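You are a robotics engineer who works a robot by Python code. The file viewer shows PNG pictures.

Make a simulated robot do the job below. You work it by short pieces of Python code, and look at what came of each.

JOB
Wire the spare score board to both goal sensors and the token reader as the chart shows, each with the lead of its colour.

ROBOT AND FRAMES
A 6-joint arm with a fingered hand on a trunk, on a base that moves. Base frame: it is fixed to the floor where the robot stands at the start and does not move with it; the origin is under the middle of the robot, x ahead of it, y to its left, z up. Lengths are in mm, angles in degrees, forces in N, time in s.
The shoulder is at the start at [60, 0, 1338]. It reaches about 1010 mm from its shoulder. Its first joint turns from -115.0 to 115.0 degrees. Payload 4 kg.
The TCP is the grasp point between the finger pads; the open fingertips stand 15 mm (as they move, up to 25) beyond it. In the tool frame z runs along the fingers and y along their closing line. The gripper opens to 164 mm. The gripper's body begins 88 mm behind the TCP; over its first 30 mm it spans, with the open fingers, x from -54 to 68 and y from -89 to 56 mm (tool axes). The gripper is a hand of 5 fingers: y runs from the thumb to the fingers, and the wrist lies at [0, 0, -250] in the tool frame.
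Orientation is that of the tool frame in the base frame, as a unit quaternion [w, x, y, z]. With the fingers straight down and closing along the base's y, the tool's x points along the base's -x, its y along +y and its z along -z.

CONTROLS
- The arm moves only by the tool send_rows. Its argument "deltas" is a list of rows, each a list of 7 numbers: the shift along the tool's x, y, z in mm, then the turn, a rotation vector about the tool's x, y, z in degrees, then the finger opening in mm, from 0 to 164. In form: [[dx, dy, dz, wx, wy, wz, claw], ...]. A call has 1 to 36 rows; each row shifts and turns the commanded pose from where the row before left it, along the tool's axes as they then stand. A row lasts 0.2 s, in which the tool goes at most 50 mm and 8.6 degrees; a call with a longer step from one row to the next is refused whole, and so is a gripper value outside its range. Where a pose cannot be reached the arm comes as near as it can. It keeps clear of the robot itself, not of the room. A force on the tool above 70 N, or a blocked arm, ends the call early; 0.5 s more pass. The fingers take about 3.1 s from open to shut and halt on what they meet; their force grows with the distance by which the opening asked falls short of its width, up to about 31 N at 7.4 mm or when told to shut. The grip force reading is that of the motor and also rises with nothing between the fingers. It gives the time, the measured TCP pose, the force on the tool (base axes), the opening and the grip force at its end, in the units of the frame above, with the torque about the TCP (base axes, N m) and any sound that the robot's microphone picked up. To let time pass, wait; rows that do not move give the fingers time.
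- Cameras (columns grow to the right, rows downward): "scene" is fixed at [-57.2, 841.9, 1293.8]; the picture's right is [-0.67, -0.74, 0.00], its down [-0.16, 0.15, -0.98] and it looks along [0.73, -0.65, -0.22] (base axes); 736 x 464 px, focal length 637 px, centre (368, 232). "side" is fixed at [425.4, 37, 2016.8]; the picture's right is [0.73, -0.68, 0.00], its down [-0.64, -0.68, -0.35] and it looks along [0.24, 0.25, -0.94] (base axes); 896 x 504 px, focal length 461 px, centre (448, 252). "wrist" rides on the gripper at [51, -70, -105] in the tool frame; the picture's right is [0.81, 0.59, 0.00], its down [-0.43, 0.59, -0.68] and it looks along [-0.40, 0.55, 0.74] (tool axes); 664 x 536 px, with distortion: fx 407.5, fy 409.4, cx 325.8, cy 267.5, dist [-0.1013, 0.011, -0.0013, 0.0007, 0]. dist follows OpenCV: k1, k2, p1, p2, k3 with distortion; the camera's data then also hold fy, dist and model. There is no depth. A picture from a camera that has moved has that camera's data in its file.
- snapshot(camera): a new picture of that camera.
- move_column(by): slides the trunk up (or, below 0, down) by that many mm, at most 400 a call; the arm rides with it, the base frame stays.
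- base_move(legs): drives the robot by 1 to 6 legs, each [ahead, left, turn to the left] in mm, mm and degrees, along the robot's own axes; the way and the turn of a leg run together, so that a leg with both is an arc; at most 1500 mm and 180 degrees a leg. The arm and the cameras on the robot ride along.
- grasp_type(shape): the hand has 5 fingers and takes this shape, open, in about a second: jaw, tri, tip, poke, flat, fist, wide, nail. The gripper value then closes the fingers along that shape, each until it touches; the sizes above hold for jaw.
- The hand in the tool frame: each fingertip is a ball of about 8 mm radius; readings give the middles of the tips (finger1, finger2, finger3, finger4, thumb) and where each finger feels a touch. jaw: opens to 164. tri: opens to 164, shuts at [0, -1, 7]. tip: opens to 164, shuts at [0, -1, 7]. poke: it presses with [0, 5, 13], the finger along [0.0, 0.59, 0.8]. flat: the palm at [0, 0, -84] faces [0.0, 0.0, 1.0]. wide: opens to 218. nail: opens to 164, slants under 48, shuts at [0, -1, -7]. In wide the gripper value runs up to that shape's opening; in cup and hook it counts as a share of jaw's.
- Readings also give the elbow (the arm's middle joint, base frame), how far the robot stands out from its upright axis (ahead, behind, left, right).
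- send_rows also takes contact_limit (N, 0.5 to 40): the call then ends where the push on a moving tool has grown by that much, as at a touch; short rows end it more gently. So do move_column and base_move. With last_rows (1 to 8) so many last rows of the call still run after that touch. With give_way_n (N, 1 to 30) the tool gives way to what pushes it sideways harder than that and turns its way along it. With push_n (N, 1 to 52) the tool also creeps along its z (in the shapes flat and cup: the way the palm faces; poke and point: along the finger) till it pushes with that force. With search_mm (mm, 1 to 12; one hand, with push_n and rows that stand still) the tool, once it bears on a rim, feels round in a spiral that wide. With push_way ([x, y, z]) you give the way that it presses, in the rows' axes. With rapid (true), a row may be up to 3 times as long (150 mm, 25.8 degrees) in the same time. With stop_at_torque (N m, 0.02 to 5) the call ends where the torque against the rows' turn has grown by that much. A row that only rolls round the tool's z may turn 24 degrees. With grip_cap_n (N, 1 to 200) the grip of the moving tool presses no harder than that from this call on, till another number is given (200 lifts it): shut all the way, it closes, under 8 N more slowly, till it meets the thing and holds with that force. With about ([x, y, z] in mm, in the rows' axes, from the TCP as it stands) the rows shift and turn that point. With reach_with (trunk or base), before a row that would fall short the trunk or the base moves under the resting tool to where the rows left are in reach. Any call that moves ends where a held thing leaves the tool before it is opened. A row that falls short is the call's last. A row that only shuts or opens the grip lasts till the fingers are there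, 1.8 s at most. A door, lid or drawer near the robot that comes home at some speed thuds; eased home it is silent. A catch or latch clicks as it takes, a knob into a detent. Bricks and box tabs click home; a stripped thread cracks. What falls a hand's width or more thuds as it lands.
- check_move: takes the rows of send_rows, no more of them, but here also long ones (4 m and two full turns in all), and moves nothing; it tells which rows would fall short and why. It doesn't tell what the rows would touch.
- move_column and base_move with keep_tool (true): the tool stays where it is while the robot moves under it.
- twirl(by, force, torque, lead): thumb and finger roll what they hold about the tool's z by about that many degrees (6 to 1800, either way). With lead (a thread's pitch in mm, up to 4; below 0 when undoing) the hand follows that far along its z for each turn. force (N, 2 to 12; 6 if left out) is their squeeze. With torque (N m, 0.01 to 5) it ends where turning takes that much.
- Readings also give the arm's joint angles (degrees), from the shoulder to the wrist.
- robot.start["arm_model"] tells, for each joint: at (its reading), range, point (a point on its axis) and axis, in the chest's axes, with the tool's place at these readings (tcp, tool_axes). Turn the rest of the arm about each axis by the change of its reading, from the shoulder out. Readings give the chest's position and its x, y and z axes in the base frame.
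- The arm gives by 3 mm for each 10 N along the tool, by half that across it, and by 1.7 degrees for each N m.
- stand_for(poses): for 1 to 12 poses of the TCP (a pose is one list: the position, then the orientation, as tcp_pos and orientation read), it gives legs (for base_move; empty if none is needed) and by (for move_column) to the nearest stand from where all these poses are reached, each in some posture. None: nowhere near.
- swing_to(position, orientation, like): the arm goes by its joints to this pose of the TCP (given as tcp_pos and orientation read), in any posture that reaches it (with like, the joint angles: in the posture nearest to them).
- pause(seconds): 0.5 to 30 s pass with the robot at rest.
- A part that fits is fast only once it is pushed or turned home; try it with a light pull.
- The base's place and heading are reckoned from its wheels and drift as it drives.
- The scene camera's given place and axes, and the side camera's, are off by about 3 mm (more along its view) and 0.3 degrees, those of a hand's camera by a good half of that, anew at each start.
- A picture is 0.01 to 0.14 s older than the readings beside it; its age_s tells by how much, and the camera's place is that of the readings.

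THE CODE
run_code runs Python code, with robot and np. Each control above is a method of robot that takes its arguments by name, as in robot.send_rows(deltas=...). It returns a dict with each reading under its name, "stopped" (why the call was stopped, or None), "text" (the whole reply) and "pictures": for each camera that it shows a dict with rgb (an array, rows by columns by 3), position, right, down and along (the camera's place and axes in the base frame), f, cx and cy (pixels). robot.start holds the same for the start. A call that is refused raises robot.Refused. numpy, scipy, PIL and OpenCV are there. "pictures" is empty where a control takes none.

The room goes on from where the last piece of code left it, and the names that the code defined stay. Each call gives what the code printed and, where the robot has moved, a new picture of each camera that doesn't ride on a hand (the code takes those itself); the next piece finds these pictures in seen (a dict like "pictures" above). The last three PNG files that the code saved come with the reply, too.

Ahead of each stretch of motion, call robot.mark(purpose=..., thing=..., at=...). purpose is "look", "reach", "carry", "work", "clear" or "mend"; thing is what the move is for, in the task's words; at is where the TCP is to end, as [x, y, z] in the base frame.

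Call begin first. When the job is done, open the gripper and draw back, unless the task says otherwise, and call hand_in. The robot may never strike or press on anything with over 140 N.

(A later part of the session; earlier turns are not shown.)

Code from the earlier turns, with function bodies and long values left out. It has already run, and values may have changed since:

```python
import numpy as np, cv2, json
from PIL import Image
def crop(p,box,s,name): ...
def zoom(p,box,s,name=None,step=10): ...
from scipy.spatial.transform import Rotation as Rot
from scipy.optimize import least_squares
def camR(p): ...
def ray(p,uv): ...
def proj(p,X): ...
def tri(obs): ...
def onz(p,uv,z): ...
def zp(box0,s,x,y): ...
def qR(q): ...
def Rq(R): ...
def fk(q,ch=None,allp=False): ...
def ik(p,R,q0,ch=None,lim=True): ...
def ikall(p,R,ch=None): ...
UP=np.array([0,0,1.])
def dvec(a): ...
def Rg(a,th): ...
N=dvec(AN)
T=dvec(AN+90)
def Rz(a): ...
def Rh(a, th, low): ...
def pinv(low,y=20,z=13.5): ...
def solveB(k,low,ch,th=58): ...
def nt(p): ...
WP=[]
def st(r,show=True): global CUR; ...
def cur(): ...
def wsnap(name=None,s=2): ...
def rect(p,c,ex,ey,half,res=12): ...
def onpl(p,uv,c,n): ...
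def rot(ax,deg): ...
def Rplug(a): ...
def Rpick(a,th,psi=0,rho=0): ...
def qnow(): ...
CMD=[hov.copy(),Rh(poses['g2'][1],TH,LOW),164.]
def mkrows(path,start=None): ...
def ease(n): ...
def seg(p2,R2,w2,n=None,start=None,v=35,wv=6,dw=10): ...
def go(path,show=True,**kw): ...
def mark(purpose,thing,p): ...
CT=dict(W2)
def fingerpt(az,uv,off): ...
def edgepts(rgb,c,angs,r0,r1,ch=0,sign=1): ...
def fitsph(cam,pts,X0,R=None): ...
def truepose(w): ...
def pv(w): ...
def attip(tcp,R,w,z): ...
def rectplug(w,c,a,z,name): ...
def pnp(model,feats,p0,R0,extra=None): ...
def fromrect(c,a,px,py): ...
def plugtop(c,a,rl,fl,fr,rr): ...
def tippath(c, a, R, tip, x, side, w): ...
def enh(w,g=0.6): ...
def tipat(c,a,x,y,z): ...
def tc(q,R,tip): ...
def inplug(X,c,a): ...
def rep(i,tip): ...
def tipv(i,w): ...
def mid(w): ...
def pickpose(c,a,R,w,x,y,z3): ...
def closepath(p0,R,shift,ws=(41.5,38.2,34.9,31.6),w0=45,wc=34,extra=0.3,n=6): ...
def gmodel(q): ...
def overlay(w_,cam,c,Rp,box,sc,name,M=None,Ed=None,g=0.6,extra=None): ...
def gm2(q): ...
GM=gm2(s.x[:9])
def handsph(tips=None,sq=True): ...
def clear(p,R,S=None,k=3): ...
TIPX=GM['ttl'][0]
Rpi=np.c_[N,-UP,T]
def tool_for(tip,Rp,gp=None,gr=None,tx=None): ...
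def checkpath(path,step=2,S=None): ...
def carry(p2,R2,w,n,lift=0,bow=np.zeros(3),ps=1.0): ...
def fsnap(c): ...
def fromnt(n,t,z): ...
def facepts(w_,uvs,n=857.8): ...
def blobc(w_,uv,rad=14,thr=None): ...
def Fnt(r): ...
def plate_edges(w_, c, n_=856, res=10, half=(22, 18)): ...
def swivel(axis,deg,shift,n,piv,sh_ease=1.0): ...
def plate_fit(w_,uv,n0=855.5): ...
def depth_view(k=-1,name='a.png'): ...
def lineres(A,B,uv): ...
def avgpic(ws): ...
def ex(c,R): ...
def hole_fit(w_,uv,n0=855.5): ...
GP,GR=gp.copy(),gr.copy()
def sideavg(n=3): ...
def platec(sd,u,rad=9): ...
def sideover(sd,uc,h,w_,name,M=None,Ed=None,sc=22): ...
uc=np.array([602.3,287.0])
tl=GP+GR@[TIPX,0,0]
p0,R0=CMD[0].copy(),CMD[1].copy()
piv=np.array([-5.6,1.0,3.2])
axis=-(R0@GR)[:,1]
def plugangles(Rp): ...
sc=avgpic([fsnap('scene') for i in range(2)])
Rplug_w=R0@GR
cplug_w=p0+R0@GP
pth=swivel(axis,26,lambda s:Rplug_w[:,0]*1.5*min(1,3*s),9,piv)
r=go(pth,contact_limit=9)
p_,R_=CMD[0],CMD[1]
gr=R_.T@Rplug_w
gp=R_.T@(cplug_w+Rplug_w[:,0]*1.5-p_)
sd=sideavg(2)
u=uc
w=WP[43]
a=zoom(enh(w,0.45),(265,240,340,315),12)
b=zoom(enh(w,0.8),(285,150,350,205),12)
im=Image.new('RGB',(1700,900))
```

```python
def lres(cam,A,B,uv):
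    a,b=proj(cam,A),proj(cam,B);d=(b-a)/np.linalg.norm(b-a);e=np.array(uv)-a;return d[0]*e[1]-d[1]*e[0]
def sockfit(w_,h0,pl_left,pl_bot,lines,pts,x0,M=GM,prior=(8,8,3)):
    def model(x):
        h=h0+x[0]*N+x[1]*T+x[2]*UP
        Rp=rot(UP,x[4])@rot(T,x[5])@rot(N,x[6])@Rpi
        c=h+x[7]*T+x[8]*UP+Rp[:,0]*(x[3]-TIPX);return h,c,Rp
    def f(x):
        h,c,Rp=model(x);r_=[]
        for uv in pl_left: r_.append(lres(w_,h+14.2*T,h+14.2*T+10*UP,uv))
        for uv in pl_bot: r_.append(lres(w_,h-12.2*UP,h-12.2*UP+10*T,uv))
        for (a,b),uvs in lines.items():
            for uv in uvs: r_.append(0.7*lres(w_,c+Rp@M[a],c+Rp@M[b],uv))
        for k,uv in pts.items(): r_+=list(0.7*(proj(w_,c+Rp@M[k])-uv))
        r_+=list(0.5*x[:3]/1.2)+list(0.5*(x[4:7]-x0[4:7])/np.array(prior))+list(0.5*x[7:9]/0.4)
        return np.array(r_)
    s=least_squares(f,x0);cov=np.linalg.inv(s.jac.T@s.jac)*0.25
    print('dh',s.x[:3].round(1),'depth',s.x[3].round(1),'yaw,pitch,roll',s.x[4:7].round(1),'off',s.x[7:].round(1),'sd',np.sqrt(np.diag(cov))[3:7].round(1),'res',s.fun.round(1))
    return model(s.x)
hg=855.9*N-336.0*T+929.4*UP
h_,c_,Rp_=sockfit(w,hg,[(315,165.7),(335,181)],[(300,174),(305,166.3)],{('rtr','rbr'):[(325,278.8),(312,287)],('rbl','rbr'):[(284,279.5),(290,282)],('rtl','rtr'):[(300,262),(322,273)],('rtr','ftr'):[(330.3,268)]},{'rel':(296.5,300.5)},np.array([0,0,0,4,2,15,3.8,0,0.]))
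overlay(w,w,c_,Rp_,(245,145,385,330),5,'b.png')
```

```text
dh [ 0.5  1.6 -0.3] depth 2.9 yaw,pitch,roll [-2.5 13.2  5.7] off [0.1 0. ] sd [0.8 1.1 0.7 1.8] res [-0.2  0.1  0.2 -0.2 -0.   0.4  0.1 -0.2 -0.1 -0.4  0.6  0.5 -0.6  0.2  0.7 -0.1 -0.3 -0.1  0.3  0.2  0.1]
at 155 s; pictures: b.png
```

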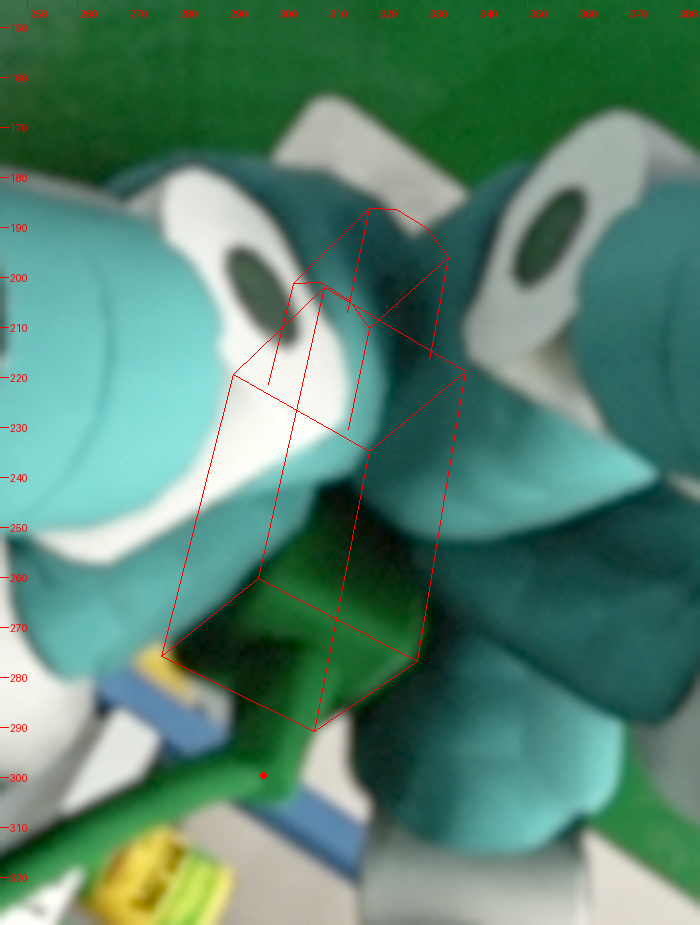

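```python
pt,Rt=truepose(w);GR=Rt.T@Rp_;GP=Rt.T@(c_-pt);tl=GP+GR@[TIPX,0,0];print(GP,tl)
p0,R0=CMD[0].copy(),CMD[1].copy()
Rg_=rot(UP,-2.5)@rot(T,11)@rot(N,1.0)@Rpi
rv=Rot.from_matrix(Rg_@Rp_.T).as_rotvec()
ax=Rg_[:,0]
pth=swivel(rv/np.linalg.norm(rv),np.degrees(np.linalg.norm(rv)),lambda s:(ax*1.0-0.4*T)*s,4,tl)
p1_,R1_=pth[-1][:2]
pth+=[(p1_+(ax+0.04*T)*1.0*i,R1_,0) for i in range(1,6)]
print(clear(pth[-1][0]+(pt-p0),pth[-1][1],None,3))
mark('work','green lead plug into the token reader socket',pth[-1][0])
r=go(pth,contact_limit=4.5);Fnt(r)
w=wsnap('w.png',1.5)
a=zoom(enh(w,0.45),(265,240,340,315),12);b=zoom(enh(w,0.8),(285,150,350,205),12)
im=Image.new('RGB',(1700,900));im.paste(a,(0,0));im.paste(b,(910,0));im.save('a.png')
pt,Rt=truepose(w);print('tip',nt(pt+Rt@tl))
```

```text
[-11.45   4.69  12.32] [-5.21  2.42 38.08]
[(-4.8, 'cam', 'table'), (1.0, 'mj4', 'table'), (14.3, 'tip2', 'green')]
t 157.7 tcp [887.2, 13.0, 934.0] nt [ 828.58 -317.41  934.  ] F [-1.6, -0.5, 1.0] M [-0.01, -0.06, -0.07] w 20.2 gf 20.0 stop stopped in row 9: the force on the tool changed by as much as was asked; the commanded pose now lies on the row's line, as far along as the tool got
  q [1.2, 79.9, 0.0, 85.9, -6.6, -65.8, 17.9] chest [91.2, 0.9, 1338.1]
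  err [-4.79 -2.57 -0.2 ] [-0.05  0.16 -0.01] tips [[5.9, -3.0, -0.6], [4.5, 5.9, 0.7], [-3.3, 15.3, 4.1], [-9.3, -9.0, 2.5], [-0.2, -11.2, 2.9]]
  >> touch: [-, -, [-1.7, 10.8, 4.0], [-7.0, -7.5, 2.8], -]
  >> joints allow a turn about the tool's z of: [150.0, -190.0]
  >> stopped in row 9: the force on the tool changed by as much as was asked; the commanded pose now lies on the row's line, as far along as the tool got
F nt [-1.67  0.13  1.  ] M nt [-0.03 -0.05 -0.07]
wrist pic 44
tip [ 861.26 -335.08  927.29]
at 158 s; pictures: scene, side, w.png, a.png
```

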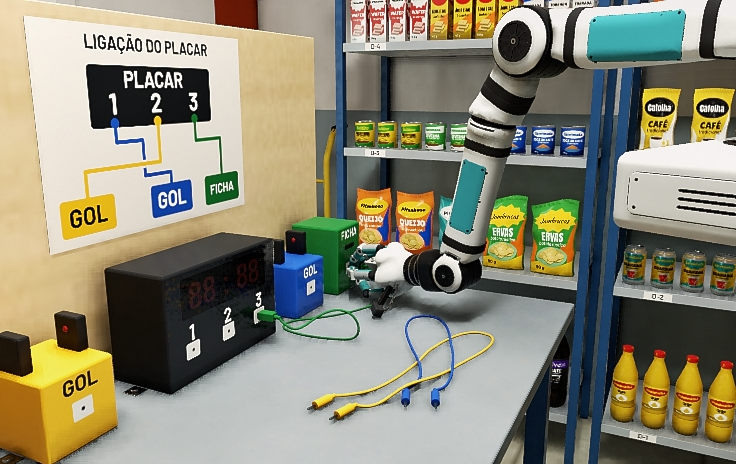

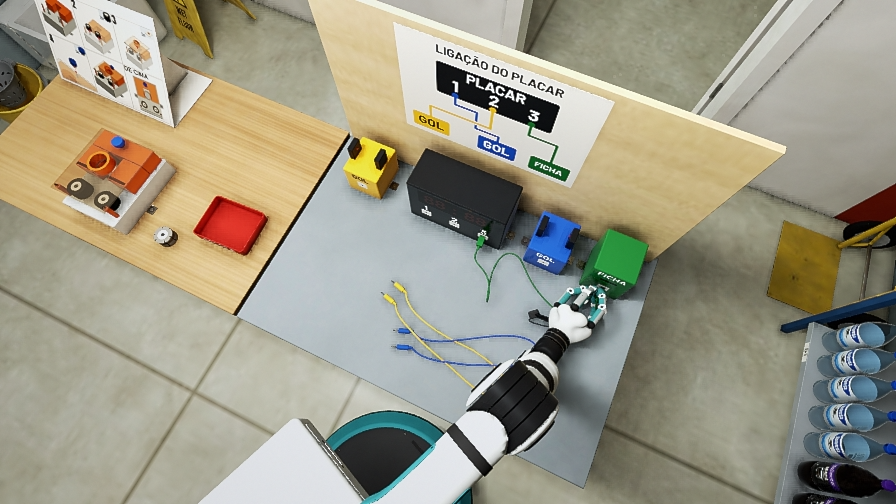

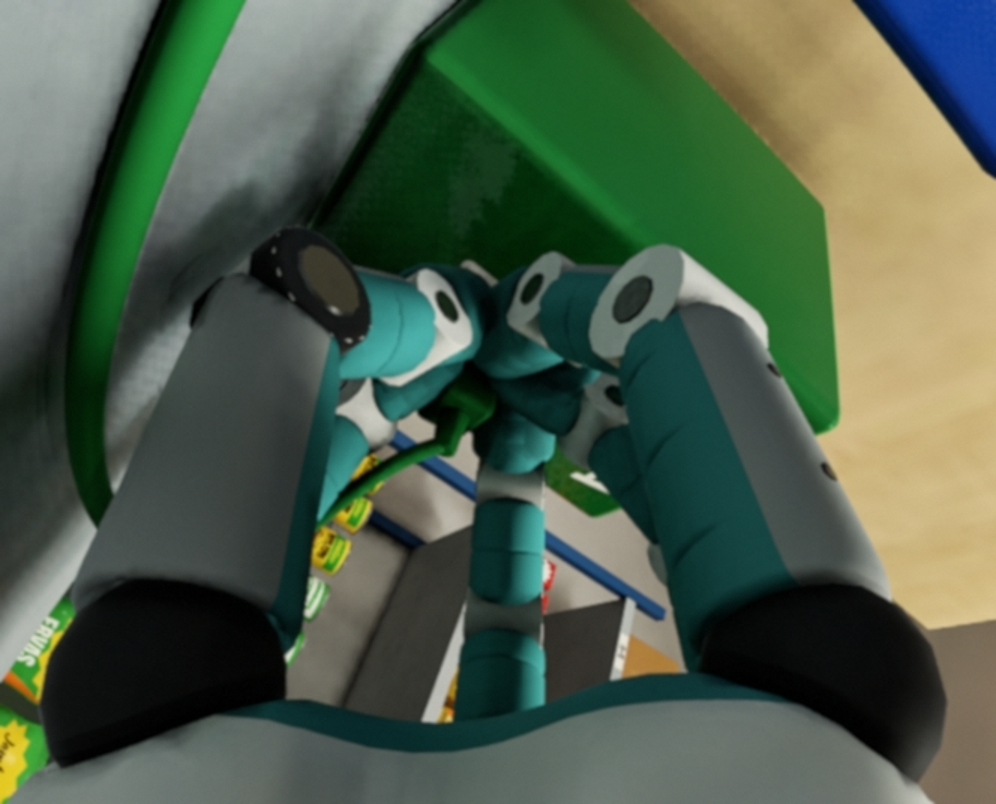

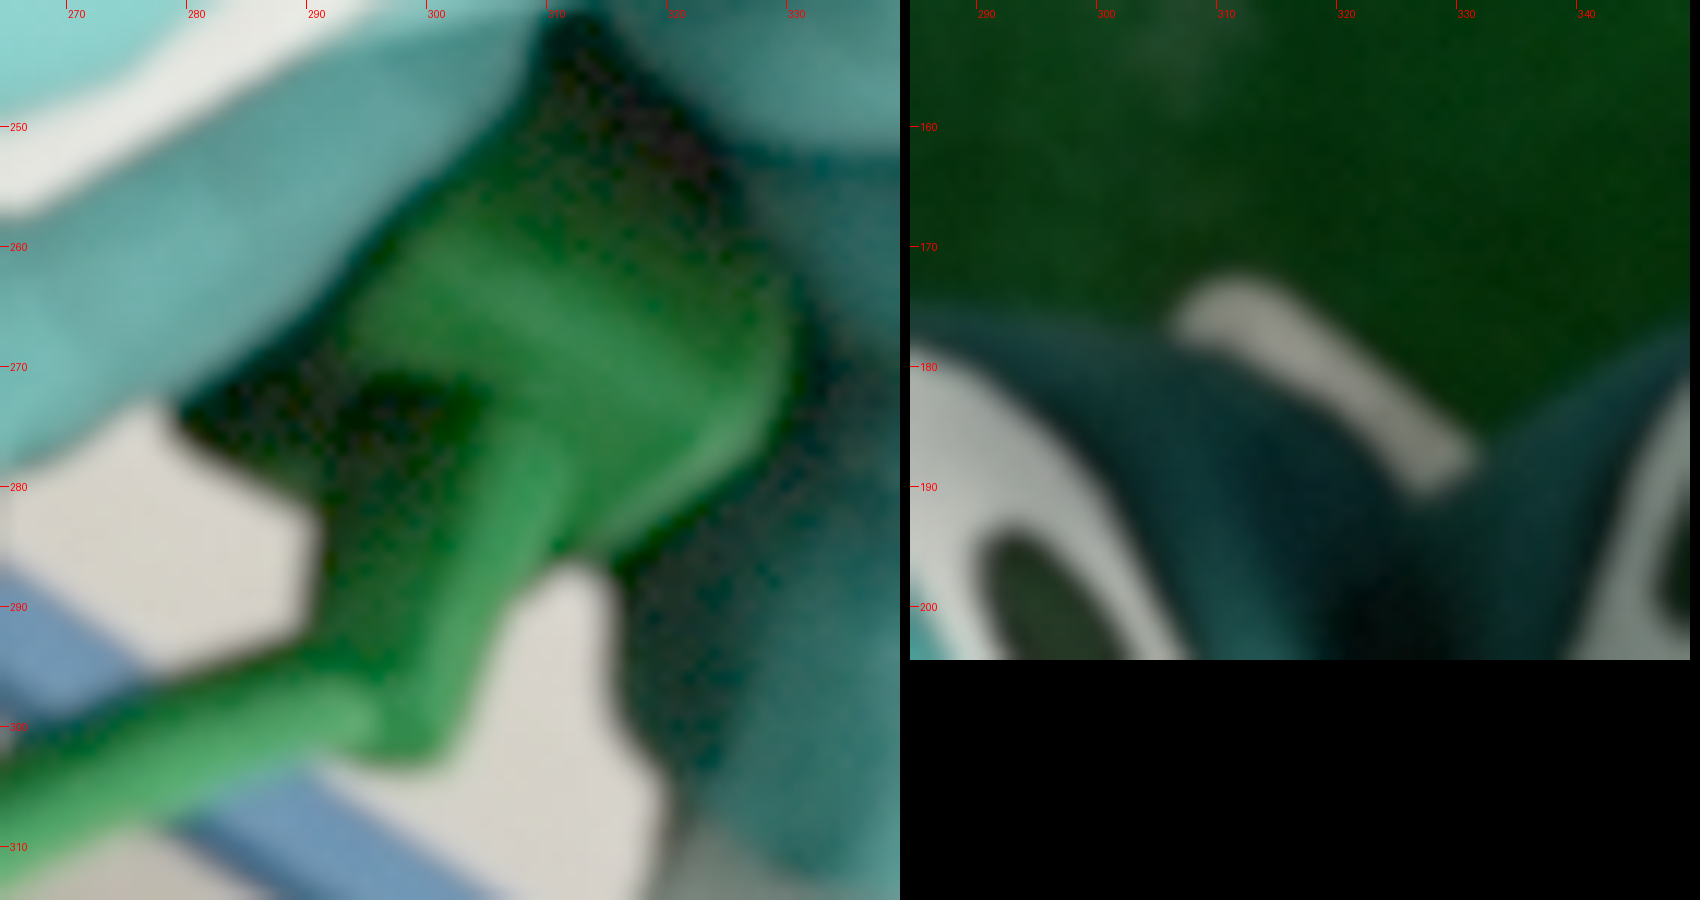

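```python
h_,c_,Rp_=sockfit(w,hg,[(317,174.3),(330,185)],[(306.3,176.3)],{('rtr','rbr'):[(325,278.8),(312,286.3)],('rbl','rbr'):[(283,278.3),(290,281.7)],('rtl','rtr'):[(300,261),(322,272.3)],('rtr','ftr'):[(330.8,268)]},{'rel':(295.7,299.3)},np.array([0,0,0,6,-2.5,11,1,0,0.]))
print(clear(pt,Rt,None,4),nt(pt))
print(np.array([nt(Rt[:,i]) for i in range(3)]))
for nm,c,rad in handsph():
    if nm in('cam','mj4','mj3','dj0','dj1','dj2','tip2','tip0','tip1'): print(nm,nt(pt+Rt@c)-nt(pt+Rt@piv))
```

```text
dh [-0.8  0.4 -0.1] depth 6.7 yaw,pitch,roll [-2.9  9.4  2.3] off [0.2 0.1] sd [0.7 1.1 0.8 1.8] res [-0.1  0.2 -0.  -0.1  0.5  0.2 -0.1  0.1 -0.6  0.8  0.6 -0.5 -0.3  0.2 -0.  -0.  -0.1  0.2  0.2  0.1]
[(-4.2, 'cam', 'table'), (1.2, 'mj4', 'table'), (14.8, 'base4', 'table'), (15.5, 'dj4', 'table')] [ 826.92 -318.71  933.24]
[[ 0.33  0.9   0.28]
 [ 0.08 -0.32  0.94]
 [ 0.94 -0.29 -0.18]]
tip0 [-0.15 12.75  0.06]
dj0 [-2.91 34.49  1.07]
tip1 [1.35 8.29 7.85]
dj1 [-1.94 16.36 27.98]
tip2 [ 2.78 -2.72 13.98]
dj2 [-13.47 -11.82  26.9 ]
mj3 [-55.64 -22.51 -20.92]
mj4 [-42.24  33.84 -40.62]
cam [-95.7  113.7  -35.99]
at 158 s; pictures: none, as the robot has not moved
```

```python
p0,R0=CMD[0].copy(),CMD[1].copy()
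rv=4.5*T+1.0*N
pth=swivel(rv/np.linalg.norm(rv),np.linalg.norm(rv),lambda s:(N*3-3.0*UP-1.0*T)*s,4,piv)
p1_,R1_=pth[-1][:2]
pth+=[(p1_+(N-0.08*UP)*d,R1_,0) for d in (2,4,6,8,10,10,10)]
print(clear(pth[-1][0]+(pt-p0)-7*N,pth[-1][1],None,3))
mark('work','green lead plug into the token reader socket',pth[-1][0]-7*N)
r=go(pth,grip_cap_n=200);Fnt(r)
w=wsnap('w.png',1.5)
def tailview(w):
    a=zoom(enh(w,0.45),(265,240,340,315),12);b=zoom(enh(w,0.8),(285,150,350,205),12)
    im=Image.new('RGB',(1700,900));im.paste(a,(0,0));im.paste(b,(910,0));im.save('a.png')
tailview(w)
pt,Rt=truepose(w);print('tip',nt(pt+Rt@tl))
```

```text
[(1.3, 'cam', 'table'), (1.3, 'mj4', 'table'), (11.0, 'tip2', 'green')]
t 160.2 tcp [890.8, 14.2, 931.5] nt [ 832.37 -317.63  931.5 ] F [-17.9, -3.0, 4.7] M [0.0, -0.26, -0.11] w 19.7 gf 31.2 stop None
  q [0.6, 78.2, 0.0, 85.9, -5.5, -59.8, 17.3] chest [89.0, 1.0, 1337.2]
  err [-8.94 -2.72  1.09] [-0.05 -0.27 -0.31] tips [[4.6, -2.8, -0.7], [2.7, 6.4, 1.3], [-1.3, 16.0, 4.3], [-9.7, -7.7, 1.8], [-0.2, -11.2, 2.9]]
  >> mean force: [-19.44, -4.55, 4.86]
  >> touch: [-, -, -, [-6.0, -6.6, 1.9], -]
  >> joints allow a turn about the tool's z of: [150.0, -190.0]
F nt [-19.74   2.99   4.86] M nt [-0.1  -0.24 -0.11]
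wrist pic 45
tip [ 866.76 -334.12  923.45]
at 160 s; pictures: scene, side, w.png, a.png
```

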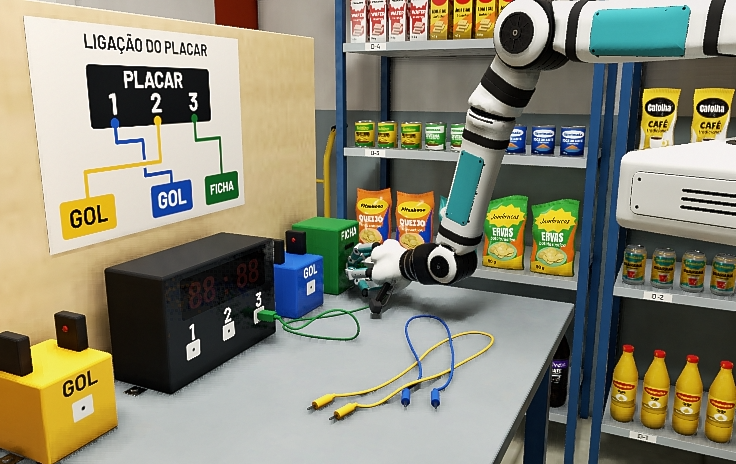

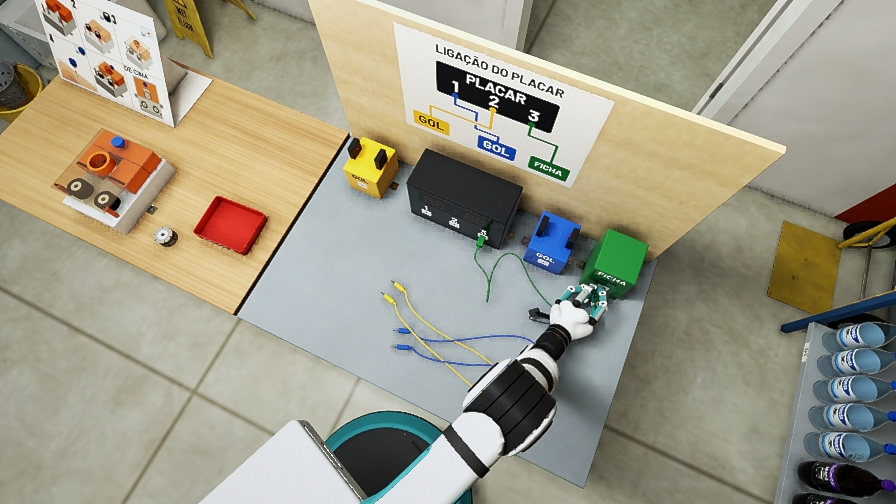

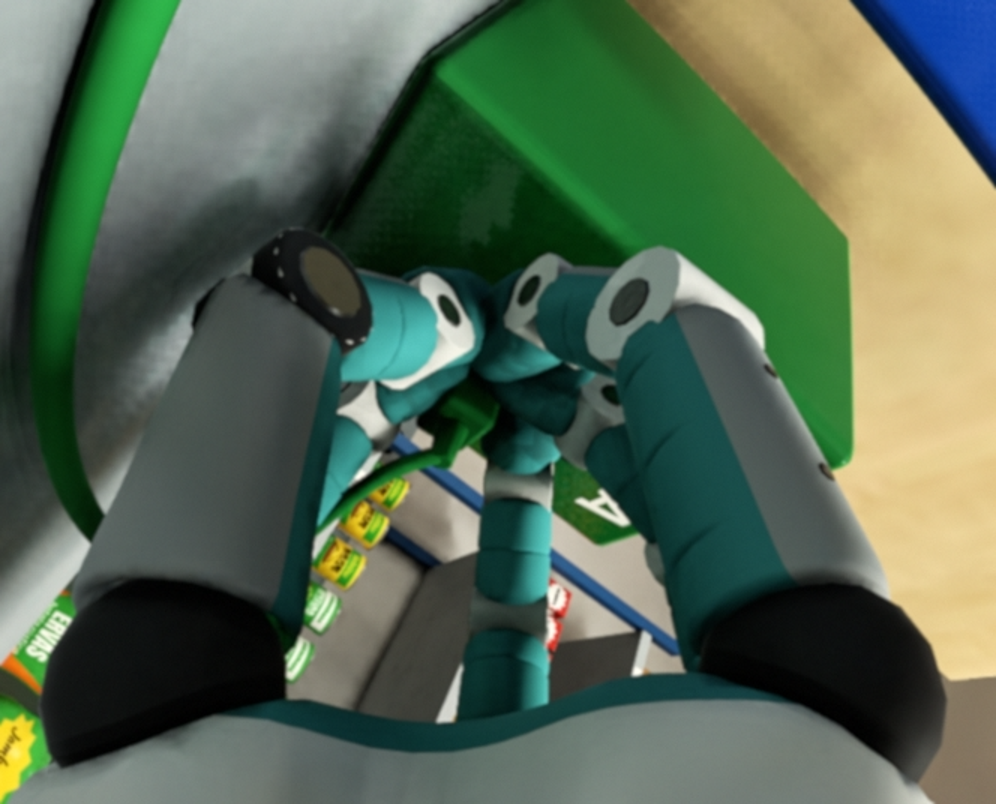

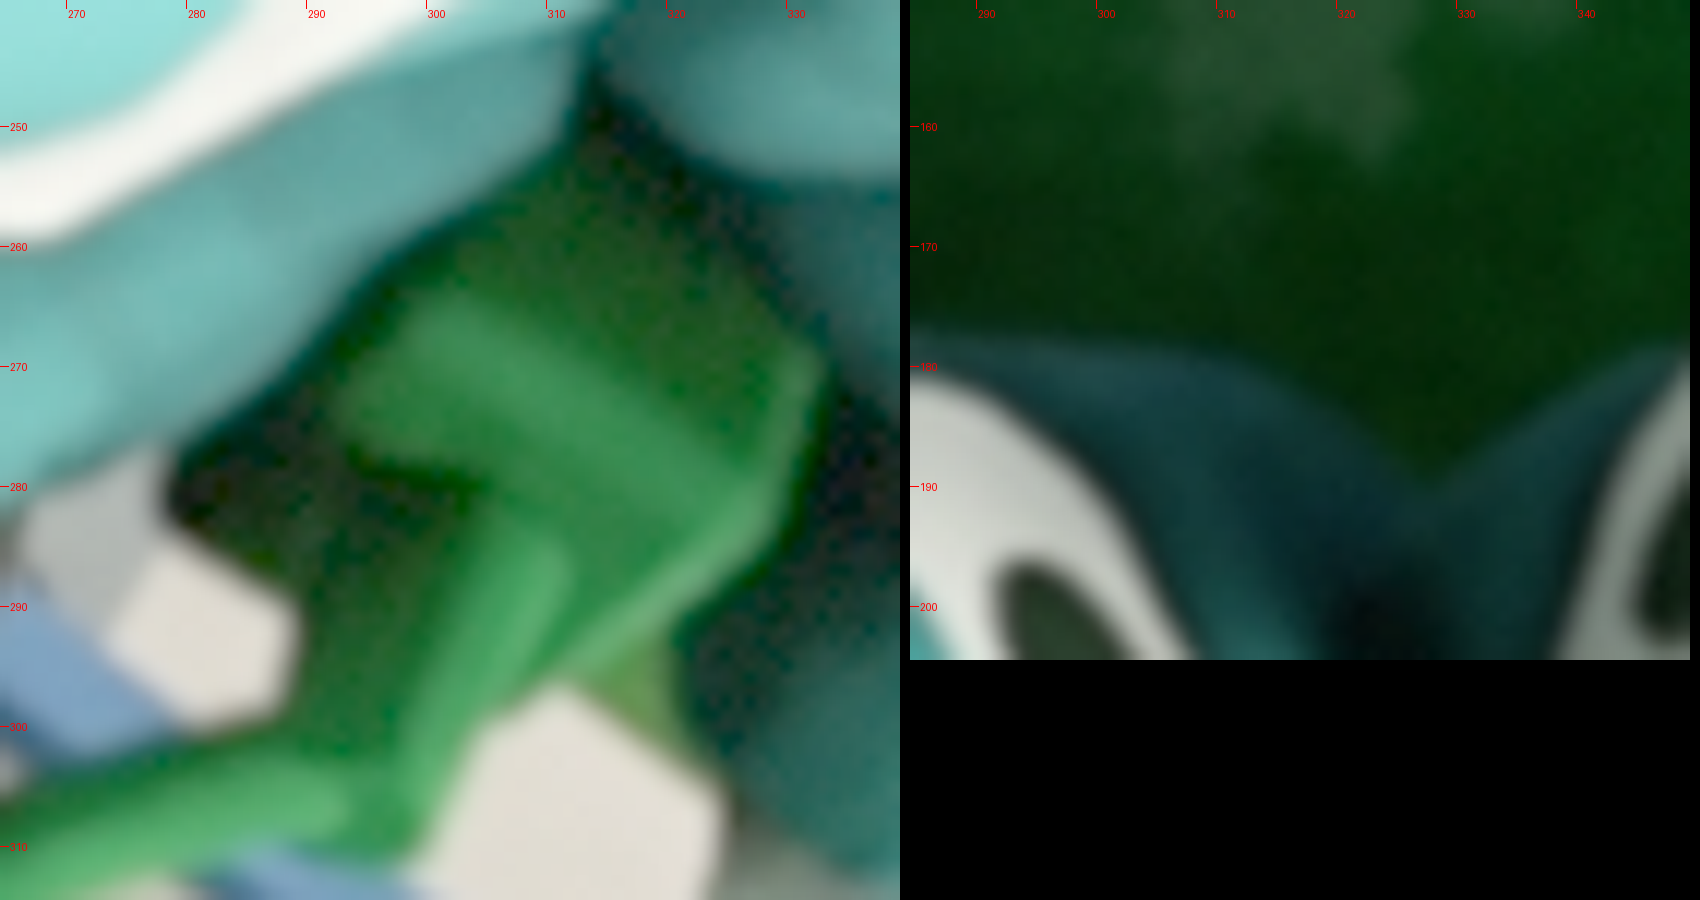

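```python
w=WP[45]
h_,c_,Rp_=sockfit(w,hg,[],[],{('rtr','rbr'):[(326,287),(312,296)],('rbl','rbr'):[(280,284.3),(288,289.5)],('rtl','rtr'):[(301,266.3),(322,278.3)],('rtr','ftr'):[(333,271),(330.5,281)]},{'rel':(293.5,307)},np.array([0,0,0,8,-2.5,6,2,0,0.]))
overlay(w,w,c_,Rp_,(245,175,385,330),5,'b.png')
print(nt(pt),clear(pt,Rt,None,4))
sc=avgpic([fsnap('scene') for i in range(2)]);zoom(enh(sc),(335,240,420,330),10,'a.png')
sd=sideavg(2);u=uc;zoom(enh(sd,0.7),(int(u[0])-25,int(u[1])-12,int(u[0])+20,int(u[1])+30),20,'c.png')
```

```text
dh [0.3 2.5 0.2] depth 6.3 yaw,pitch,roll [-7.5  7.6  2.1] off [0.3 0. ] sd [1.5 1.1 1.  1.8] res [ 0.   0.5 -0.  -0.   0.1 -1.2  0.4  0.4  1.  -1.1  0.1  1.   0.1 -0.3  0.1  0.   0.3  0. ]
[ 833.05 -317.57  931.96] [(2.4, 'cam', 'table'), (3.1, 'mj4', 'table'), (10.1, 'tip2', 'green'), (12.9, 'tip1', 'green')]
at 163 s; pictures: b.png, a.png, c.png
```

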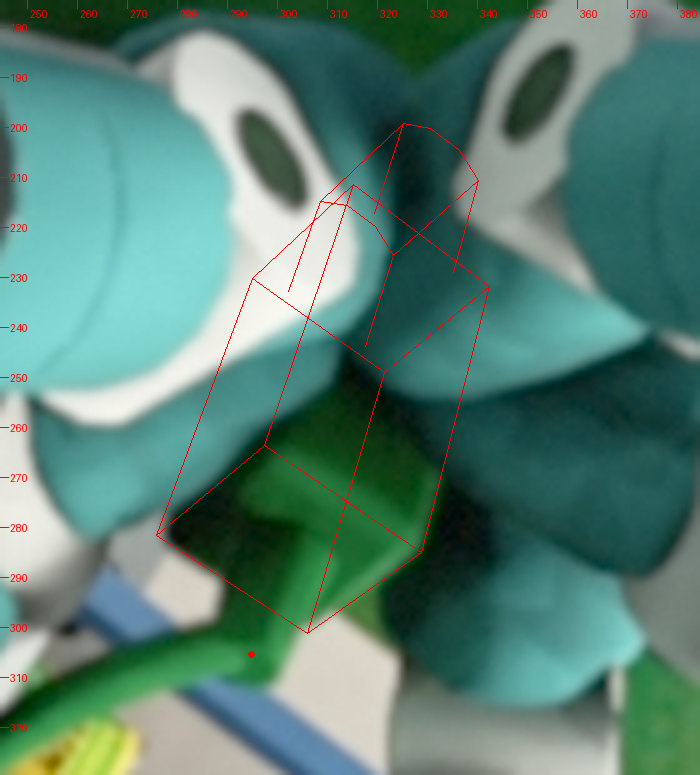

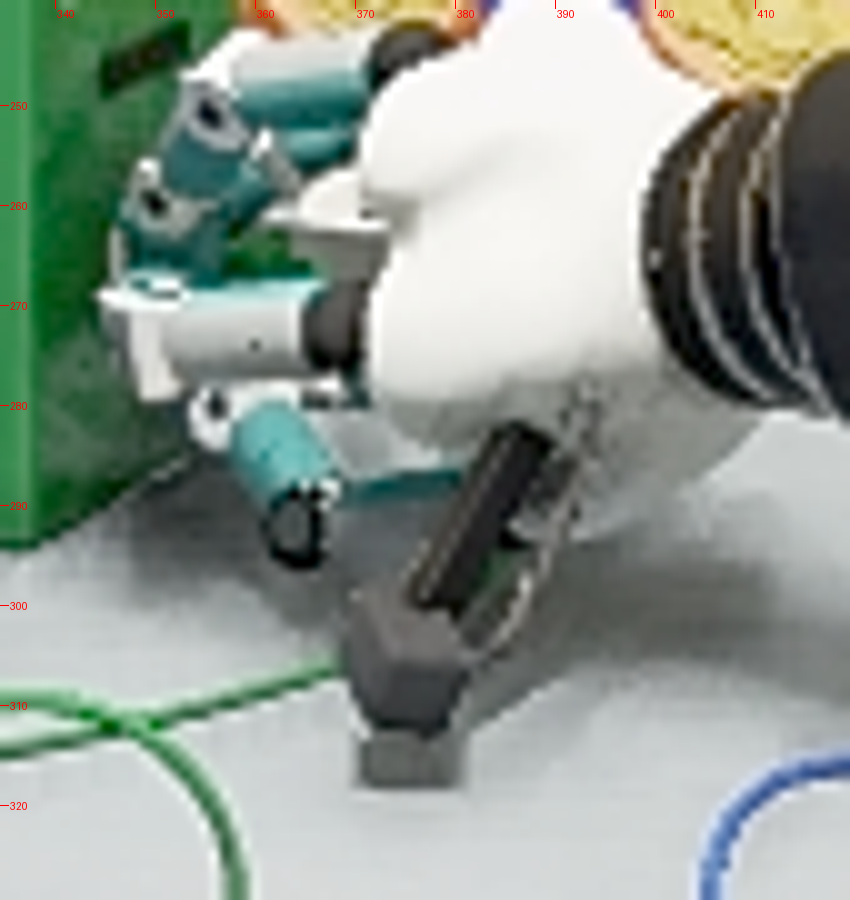

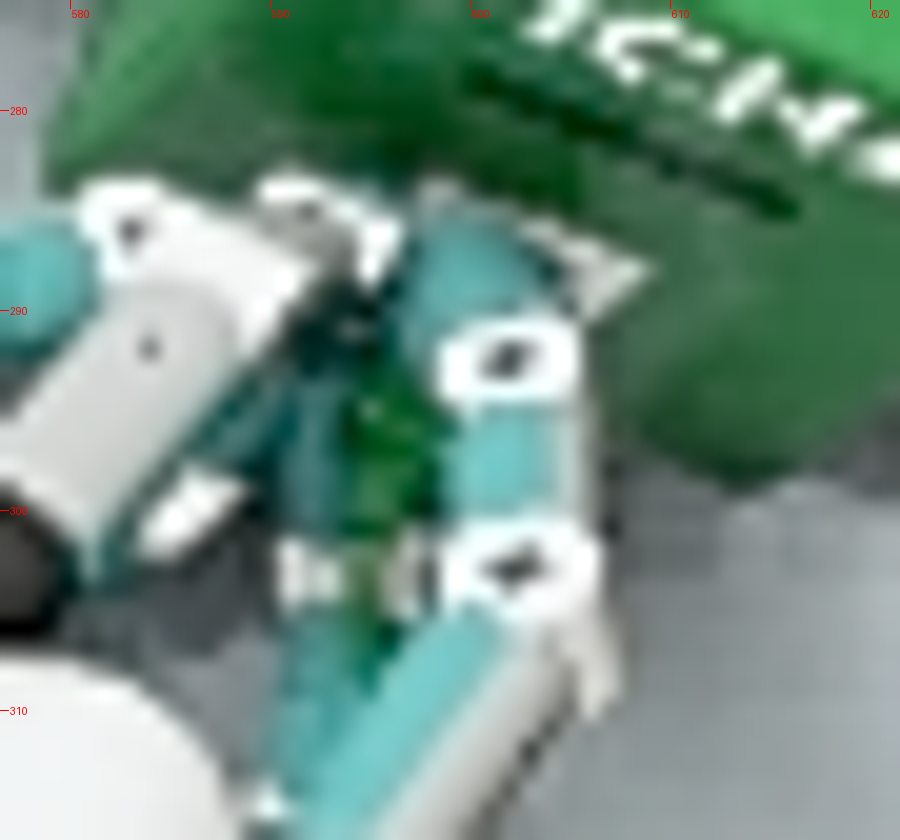

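```python
p0,R0=CMD[0].copy(),CMD[1].copy()
pth=[(p0-N*4,R0,0),(p0-N*7.5,R0,0)]
CMD[0]=pth[-1][0]
pth+=swivel(T,1.0,lambda s:(-3.2*T-2.3*UP+0.8*N)*s,4,piv)
CMD[0]=p0
pth+=[pth[-1]]*2
mark('work','green lead plug into the token reader socket',pth[-1][0])
r=go(pth,grip_cap_n=9);Fnt(r)
w=wsnap('w.png',1.5);tailview(w)
pt,Rt=truepose(w);print(nt(pt),clear(pt,Rt,None,4))
sd=sideavg(2);u=uc;zoom(enh(sd,0.7),(int(u[0])-25,int(u[1])-12,int(u[0])+20,int(u[1])+30),20,'c.png')
```

```text
t 165.5 tcp [891.8, 12.2, 929.0] nt [ 832.55 -319.86  929.  ] F [-9.4, 1.6, 3.5] M [-0.11, -0.18, 0.12] w 0.0 gf 9.9 stop None
  q [1.3, 77.8, 0.0, 86.2, -7.5, -58.6, 17.6] chest [91.3, 1.3, 1338.0]
  err [-2.93  0.73  0.87] [-0.16 -0.19  0.7 ] tips [[7.6, -1.9, 10.7], [1.8, 7.1, 9.6], [-5.1, 18.0, 7.1], [-14.1, -7.4, 6.5], [0.4, -7.4, 8.8]]
  >> mean force: [-9.44, 1.7, 3.44]
  >> touch: [-, -, [-6.7, 14.5, 12.6], [-11.8, -3.0, 4.3], -]
  >> joints allow a turn about the tool's z of: [150.0, -190.0]
F nt [-8.13  5.08  3.44] M nt [-0.17 -0.13  0.12]
wrist pic 46
[ 832.77 -320.38  929.31] [(2.1, 'cam', 'table'), (3.8, 'mj4', 'table'), (4.1, 'tip0', 'green'), (5.5, 'tip1', 'green')]
at 166 s; pictures: scene, side, w.png, a.png, c.png
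```

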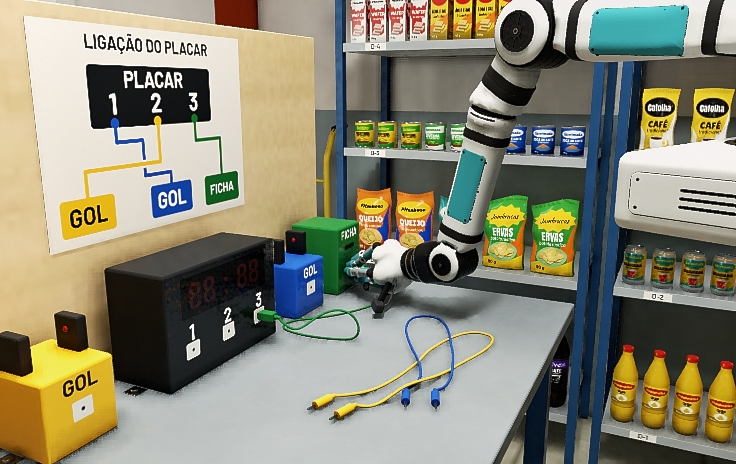

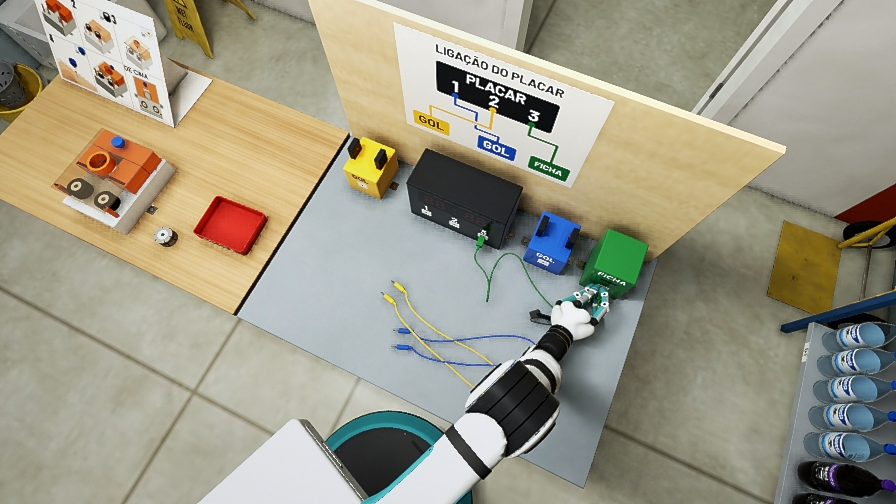

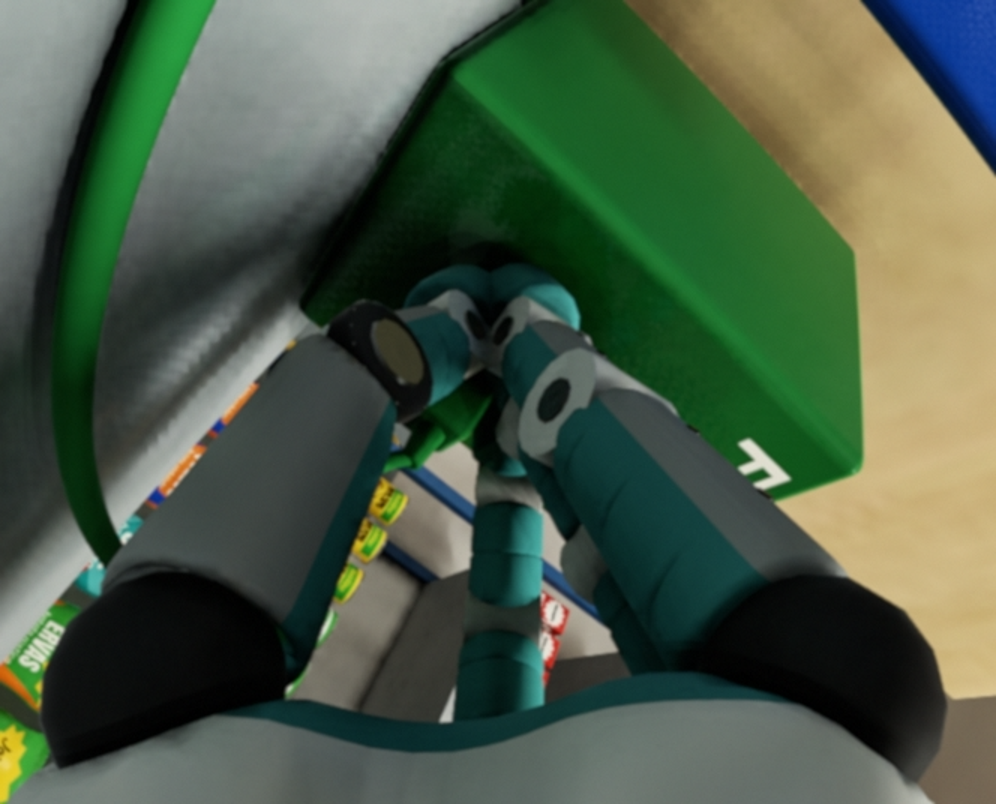

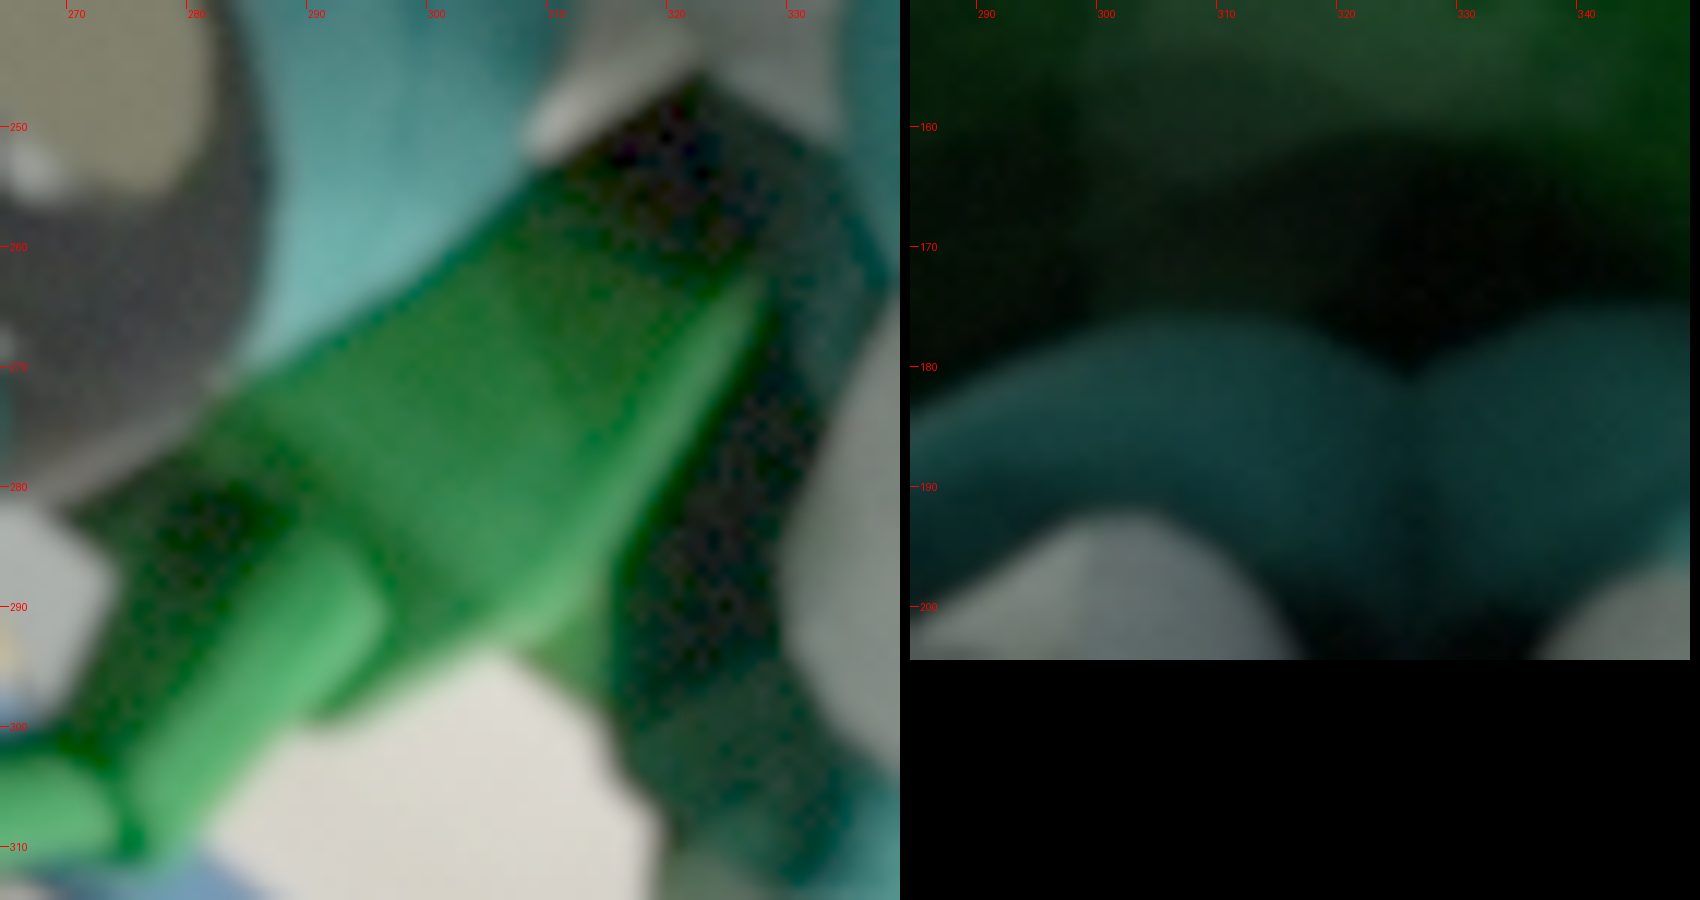

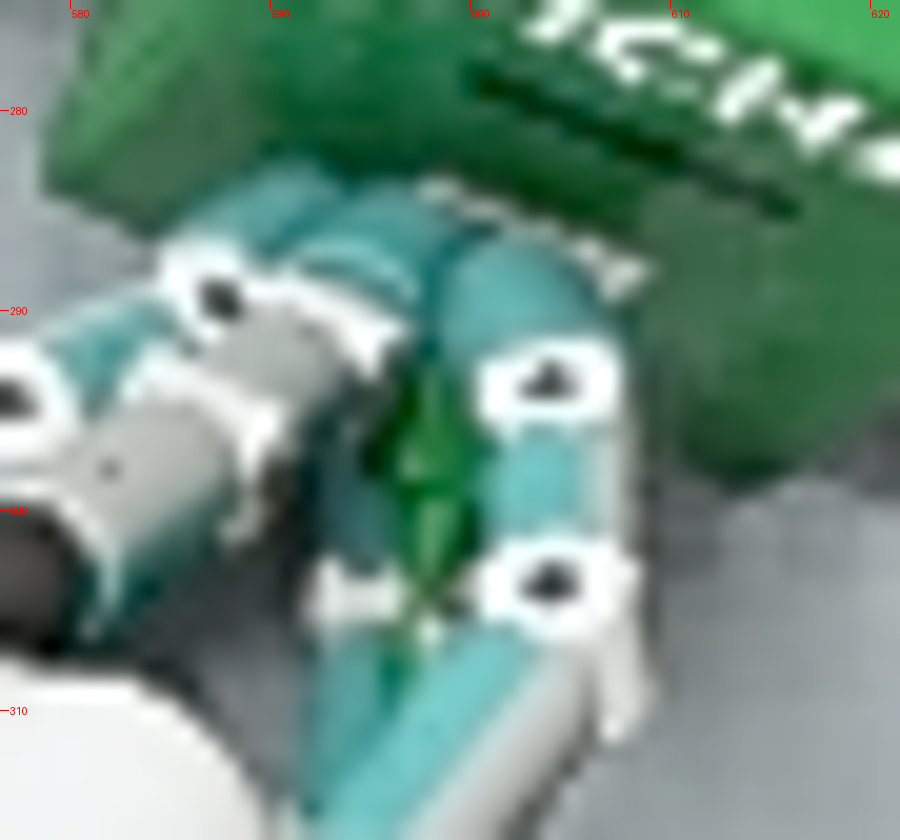

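```python
w=WP[46]
h_,c_,Rp_=sockfit(w,hg,[],[],{('rtr','rbr'):[(308,291.8),(296,298.8)],('rbl','rbr'):[(269.5,283.3),(273.5,286.5)],('rtl','rtr'):[(286,274.5),(305,288.5)],('rtr','ftr'):[(328,265.5),(317.5,283)]},{'rel':(273.5,306.5)},np.array([0,0,0,8,0,0,0,0,0.]))
overlay(w,w,c_,Rp_,(245,175,385,330),5,'b.png')
cam=dict(sd);du=uc-proj(sd,h_);cam['cx']+=du[0];cam['cy']+=du[1]
overlay(sd,cam,c_,Rp_,(577,275,622,317),20,'c.png',extra=[(h_,h_-45*N)])
tips=np.array(CUR['fingertips'])
for i in range(5): print(i,nt(pt+Rt@tips[i]-h_))
F=np.array(CUR['mean force']);M=np.array(CUR['torque']);print(nt(M+np.cross(pt-h_-3.7*T,F)/1000))
```

```text
dh [ 0.  -0.1  0.2] depth 8.1 yaw,pitch,roll [ 7.2 -0.4  1.2] off [-0.  0.] sd [1.4 1.2 0.9 1.8] res [ 1.2  0.8  0.3  0.3  0.8 -0.2  0.7  1.  -0.4  0.1  0.  -0.   0.1  0.4 -0.   0.2 -0.   0. ]
0 [-10.98  20.3   -2.97]
1 [-12.43  12.39   4.19]
2 [-15.22   3.25  13.21]
3 [-23.2    3.62 -12.53]
4 [-16.14  16.11  -9.42]
[-0.13 -0.04  0.1 ]
at 166 s; pictures: b.png, c.png
```

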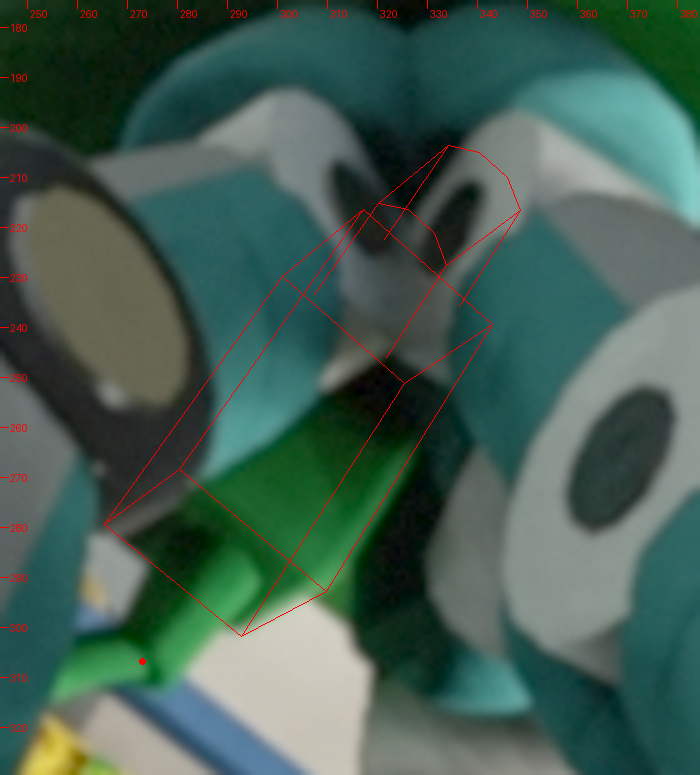

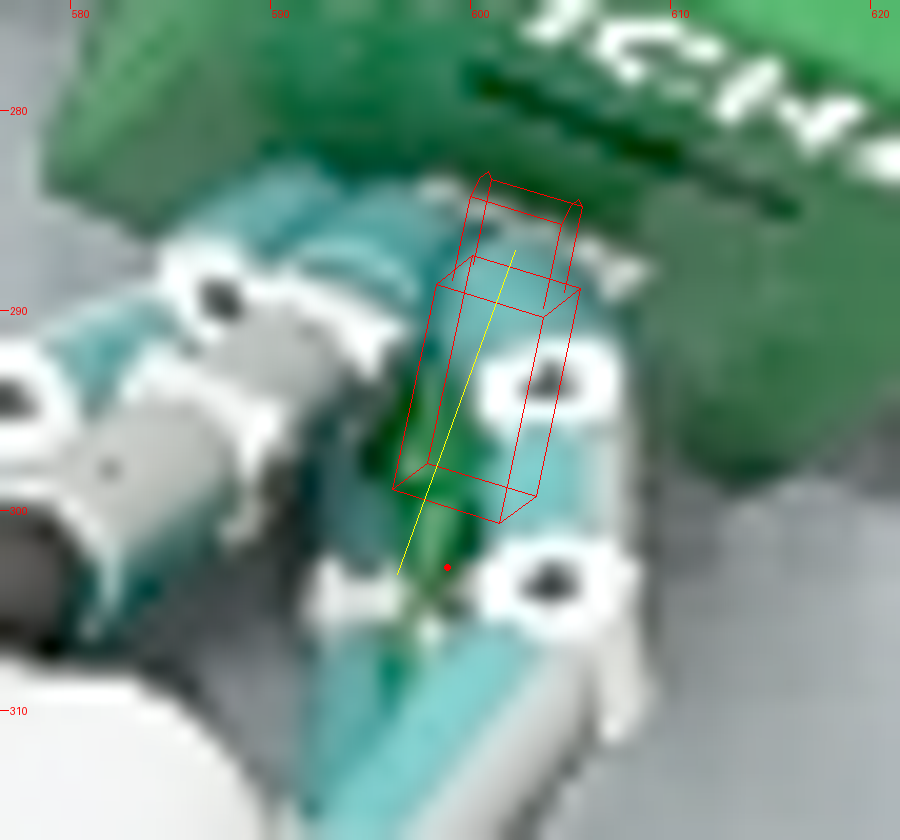

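```python
p0,R0=CMD[0].copy(),CMD[1].copy()
pth=swivel(N,-1.0,lambda s:(2.8*T+0.8*UP+1.5*N)*s,3,np.array([-9.5,5,7.]))
p1_,R1_=pth[-1][:2]
pth+=[(p1_+N*d,R1_,0) for d in (2,4,6,8,10,10,10)]
mark('work','green lead plug into the token reader socket',pth[-1][0]-8*N)
r=go(pth,grip_cap_n=200);Fnt(r)
w=wsnap('w.png',1.5);tailview(w)
pt,Rt=truepose(w);print(nt(pt),clear(pt,Rt,None,4))
sd=sideavg(2);u=uc;zoom(enh(sd,0.7),(int(u[0])-25,int(u[1])-12,int(u[0])+20,int(u[1])+30),20,'c.png')
```

```text
t 167.7 tcp [894.3, 13.9, 927.7] nt [ 835.51 -319.21  927.7 ] F [-23.2, -9.0, -0.5] M [0.08, -0.19, 0.02] w 0.0 gf 31.3 stop None
  q [0.5, 78.4, 0.0, 85.3, -5.4, -58.2, 16.4] chest [89.8, 0.8, 1337.7]
  err [-10.07  -4.43  -1.01] [ 0.33  0.13 -0.35] tips [[5.3, 8.2, 7.6], [-24.6, -13.6, -10.7], [1.6, 14.5, 4.4], [0.6, -18.9, 0.7], [-0.1, 2.2, 4.5]]
  >> mean force: [-23.21, -9.25, -0.9]
  >> joints allow a turn about the tool's z of: [150.0, -180.0]
F nt [-24.99   0.03  -0.9 ] M nt [ 0.   -0.21  0.02]
wrist pic 47
[ 833.31 -320.11  926.81] [(-1.1, 'cam', 'table'), (3.3, 'mj4', 'table'), (5.4, 'tip0', 'green'), (8.6, 'tip2', 'green')]
at 168 s; pictures: scene, side, w.png, a.png, c.png
```

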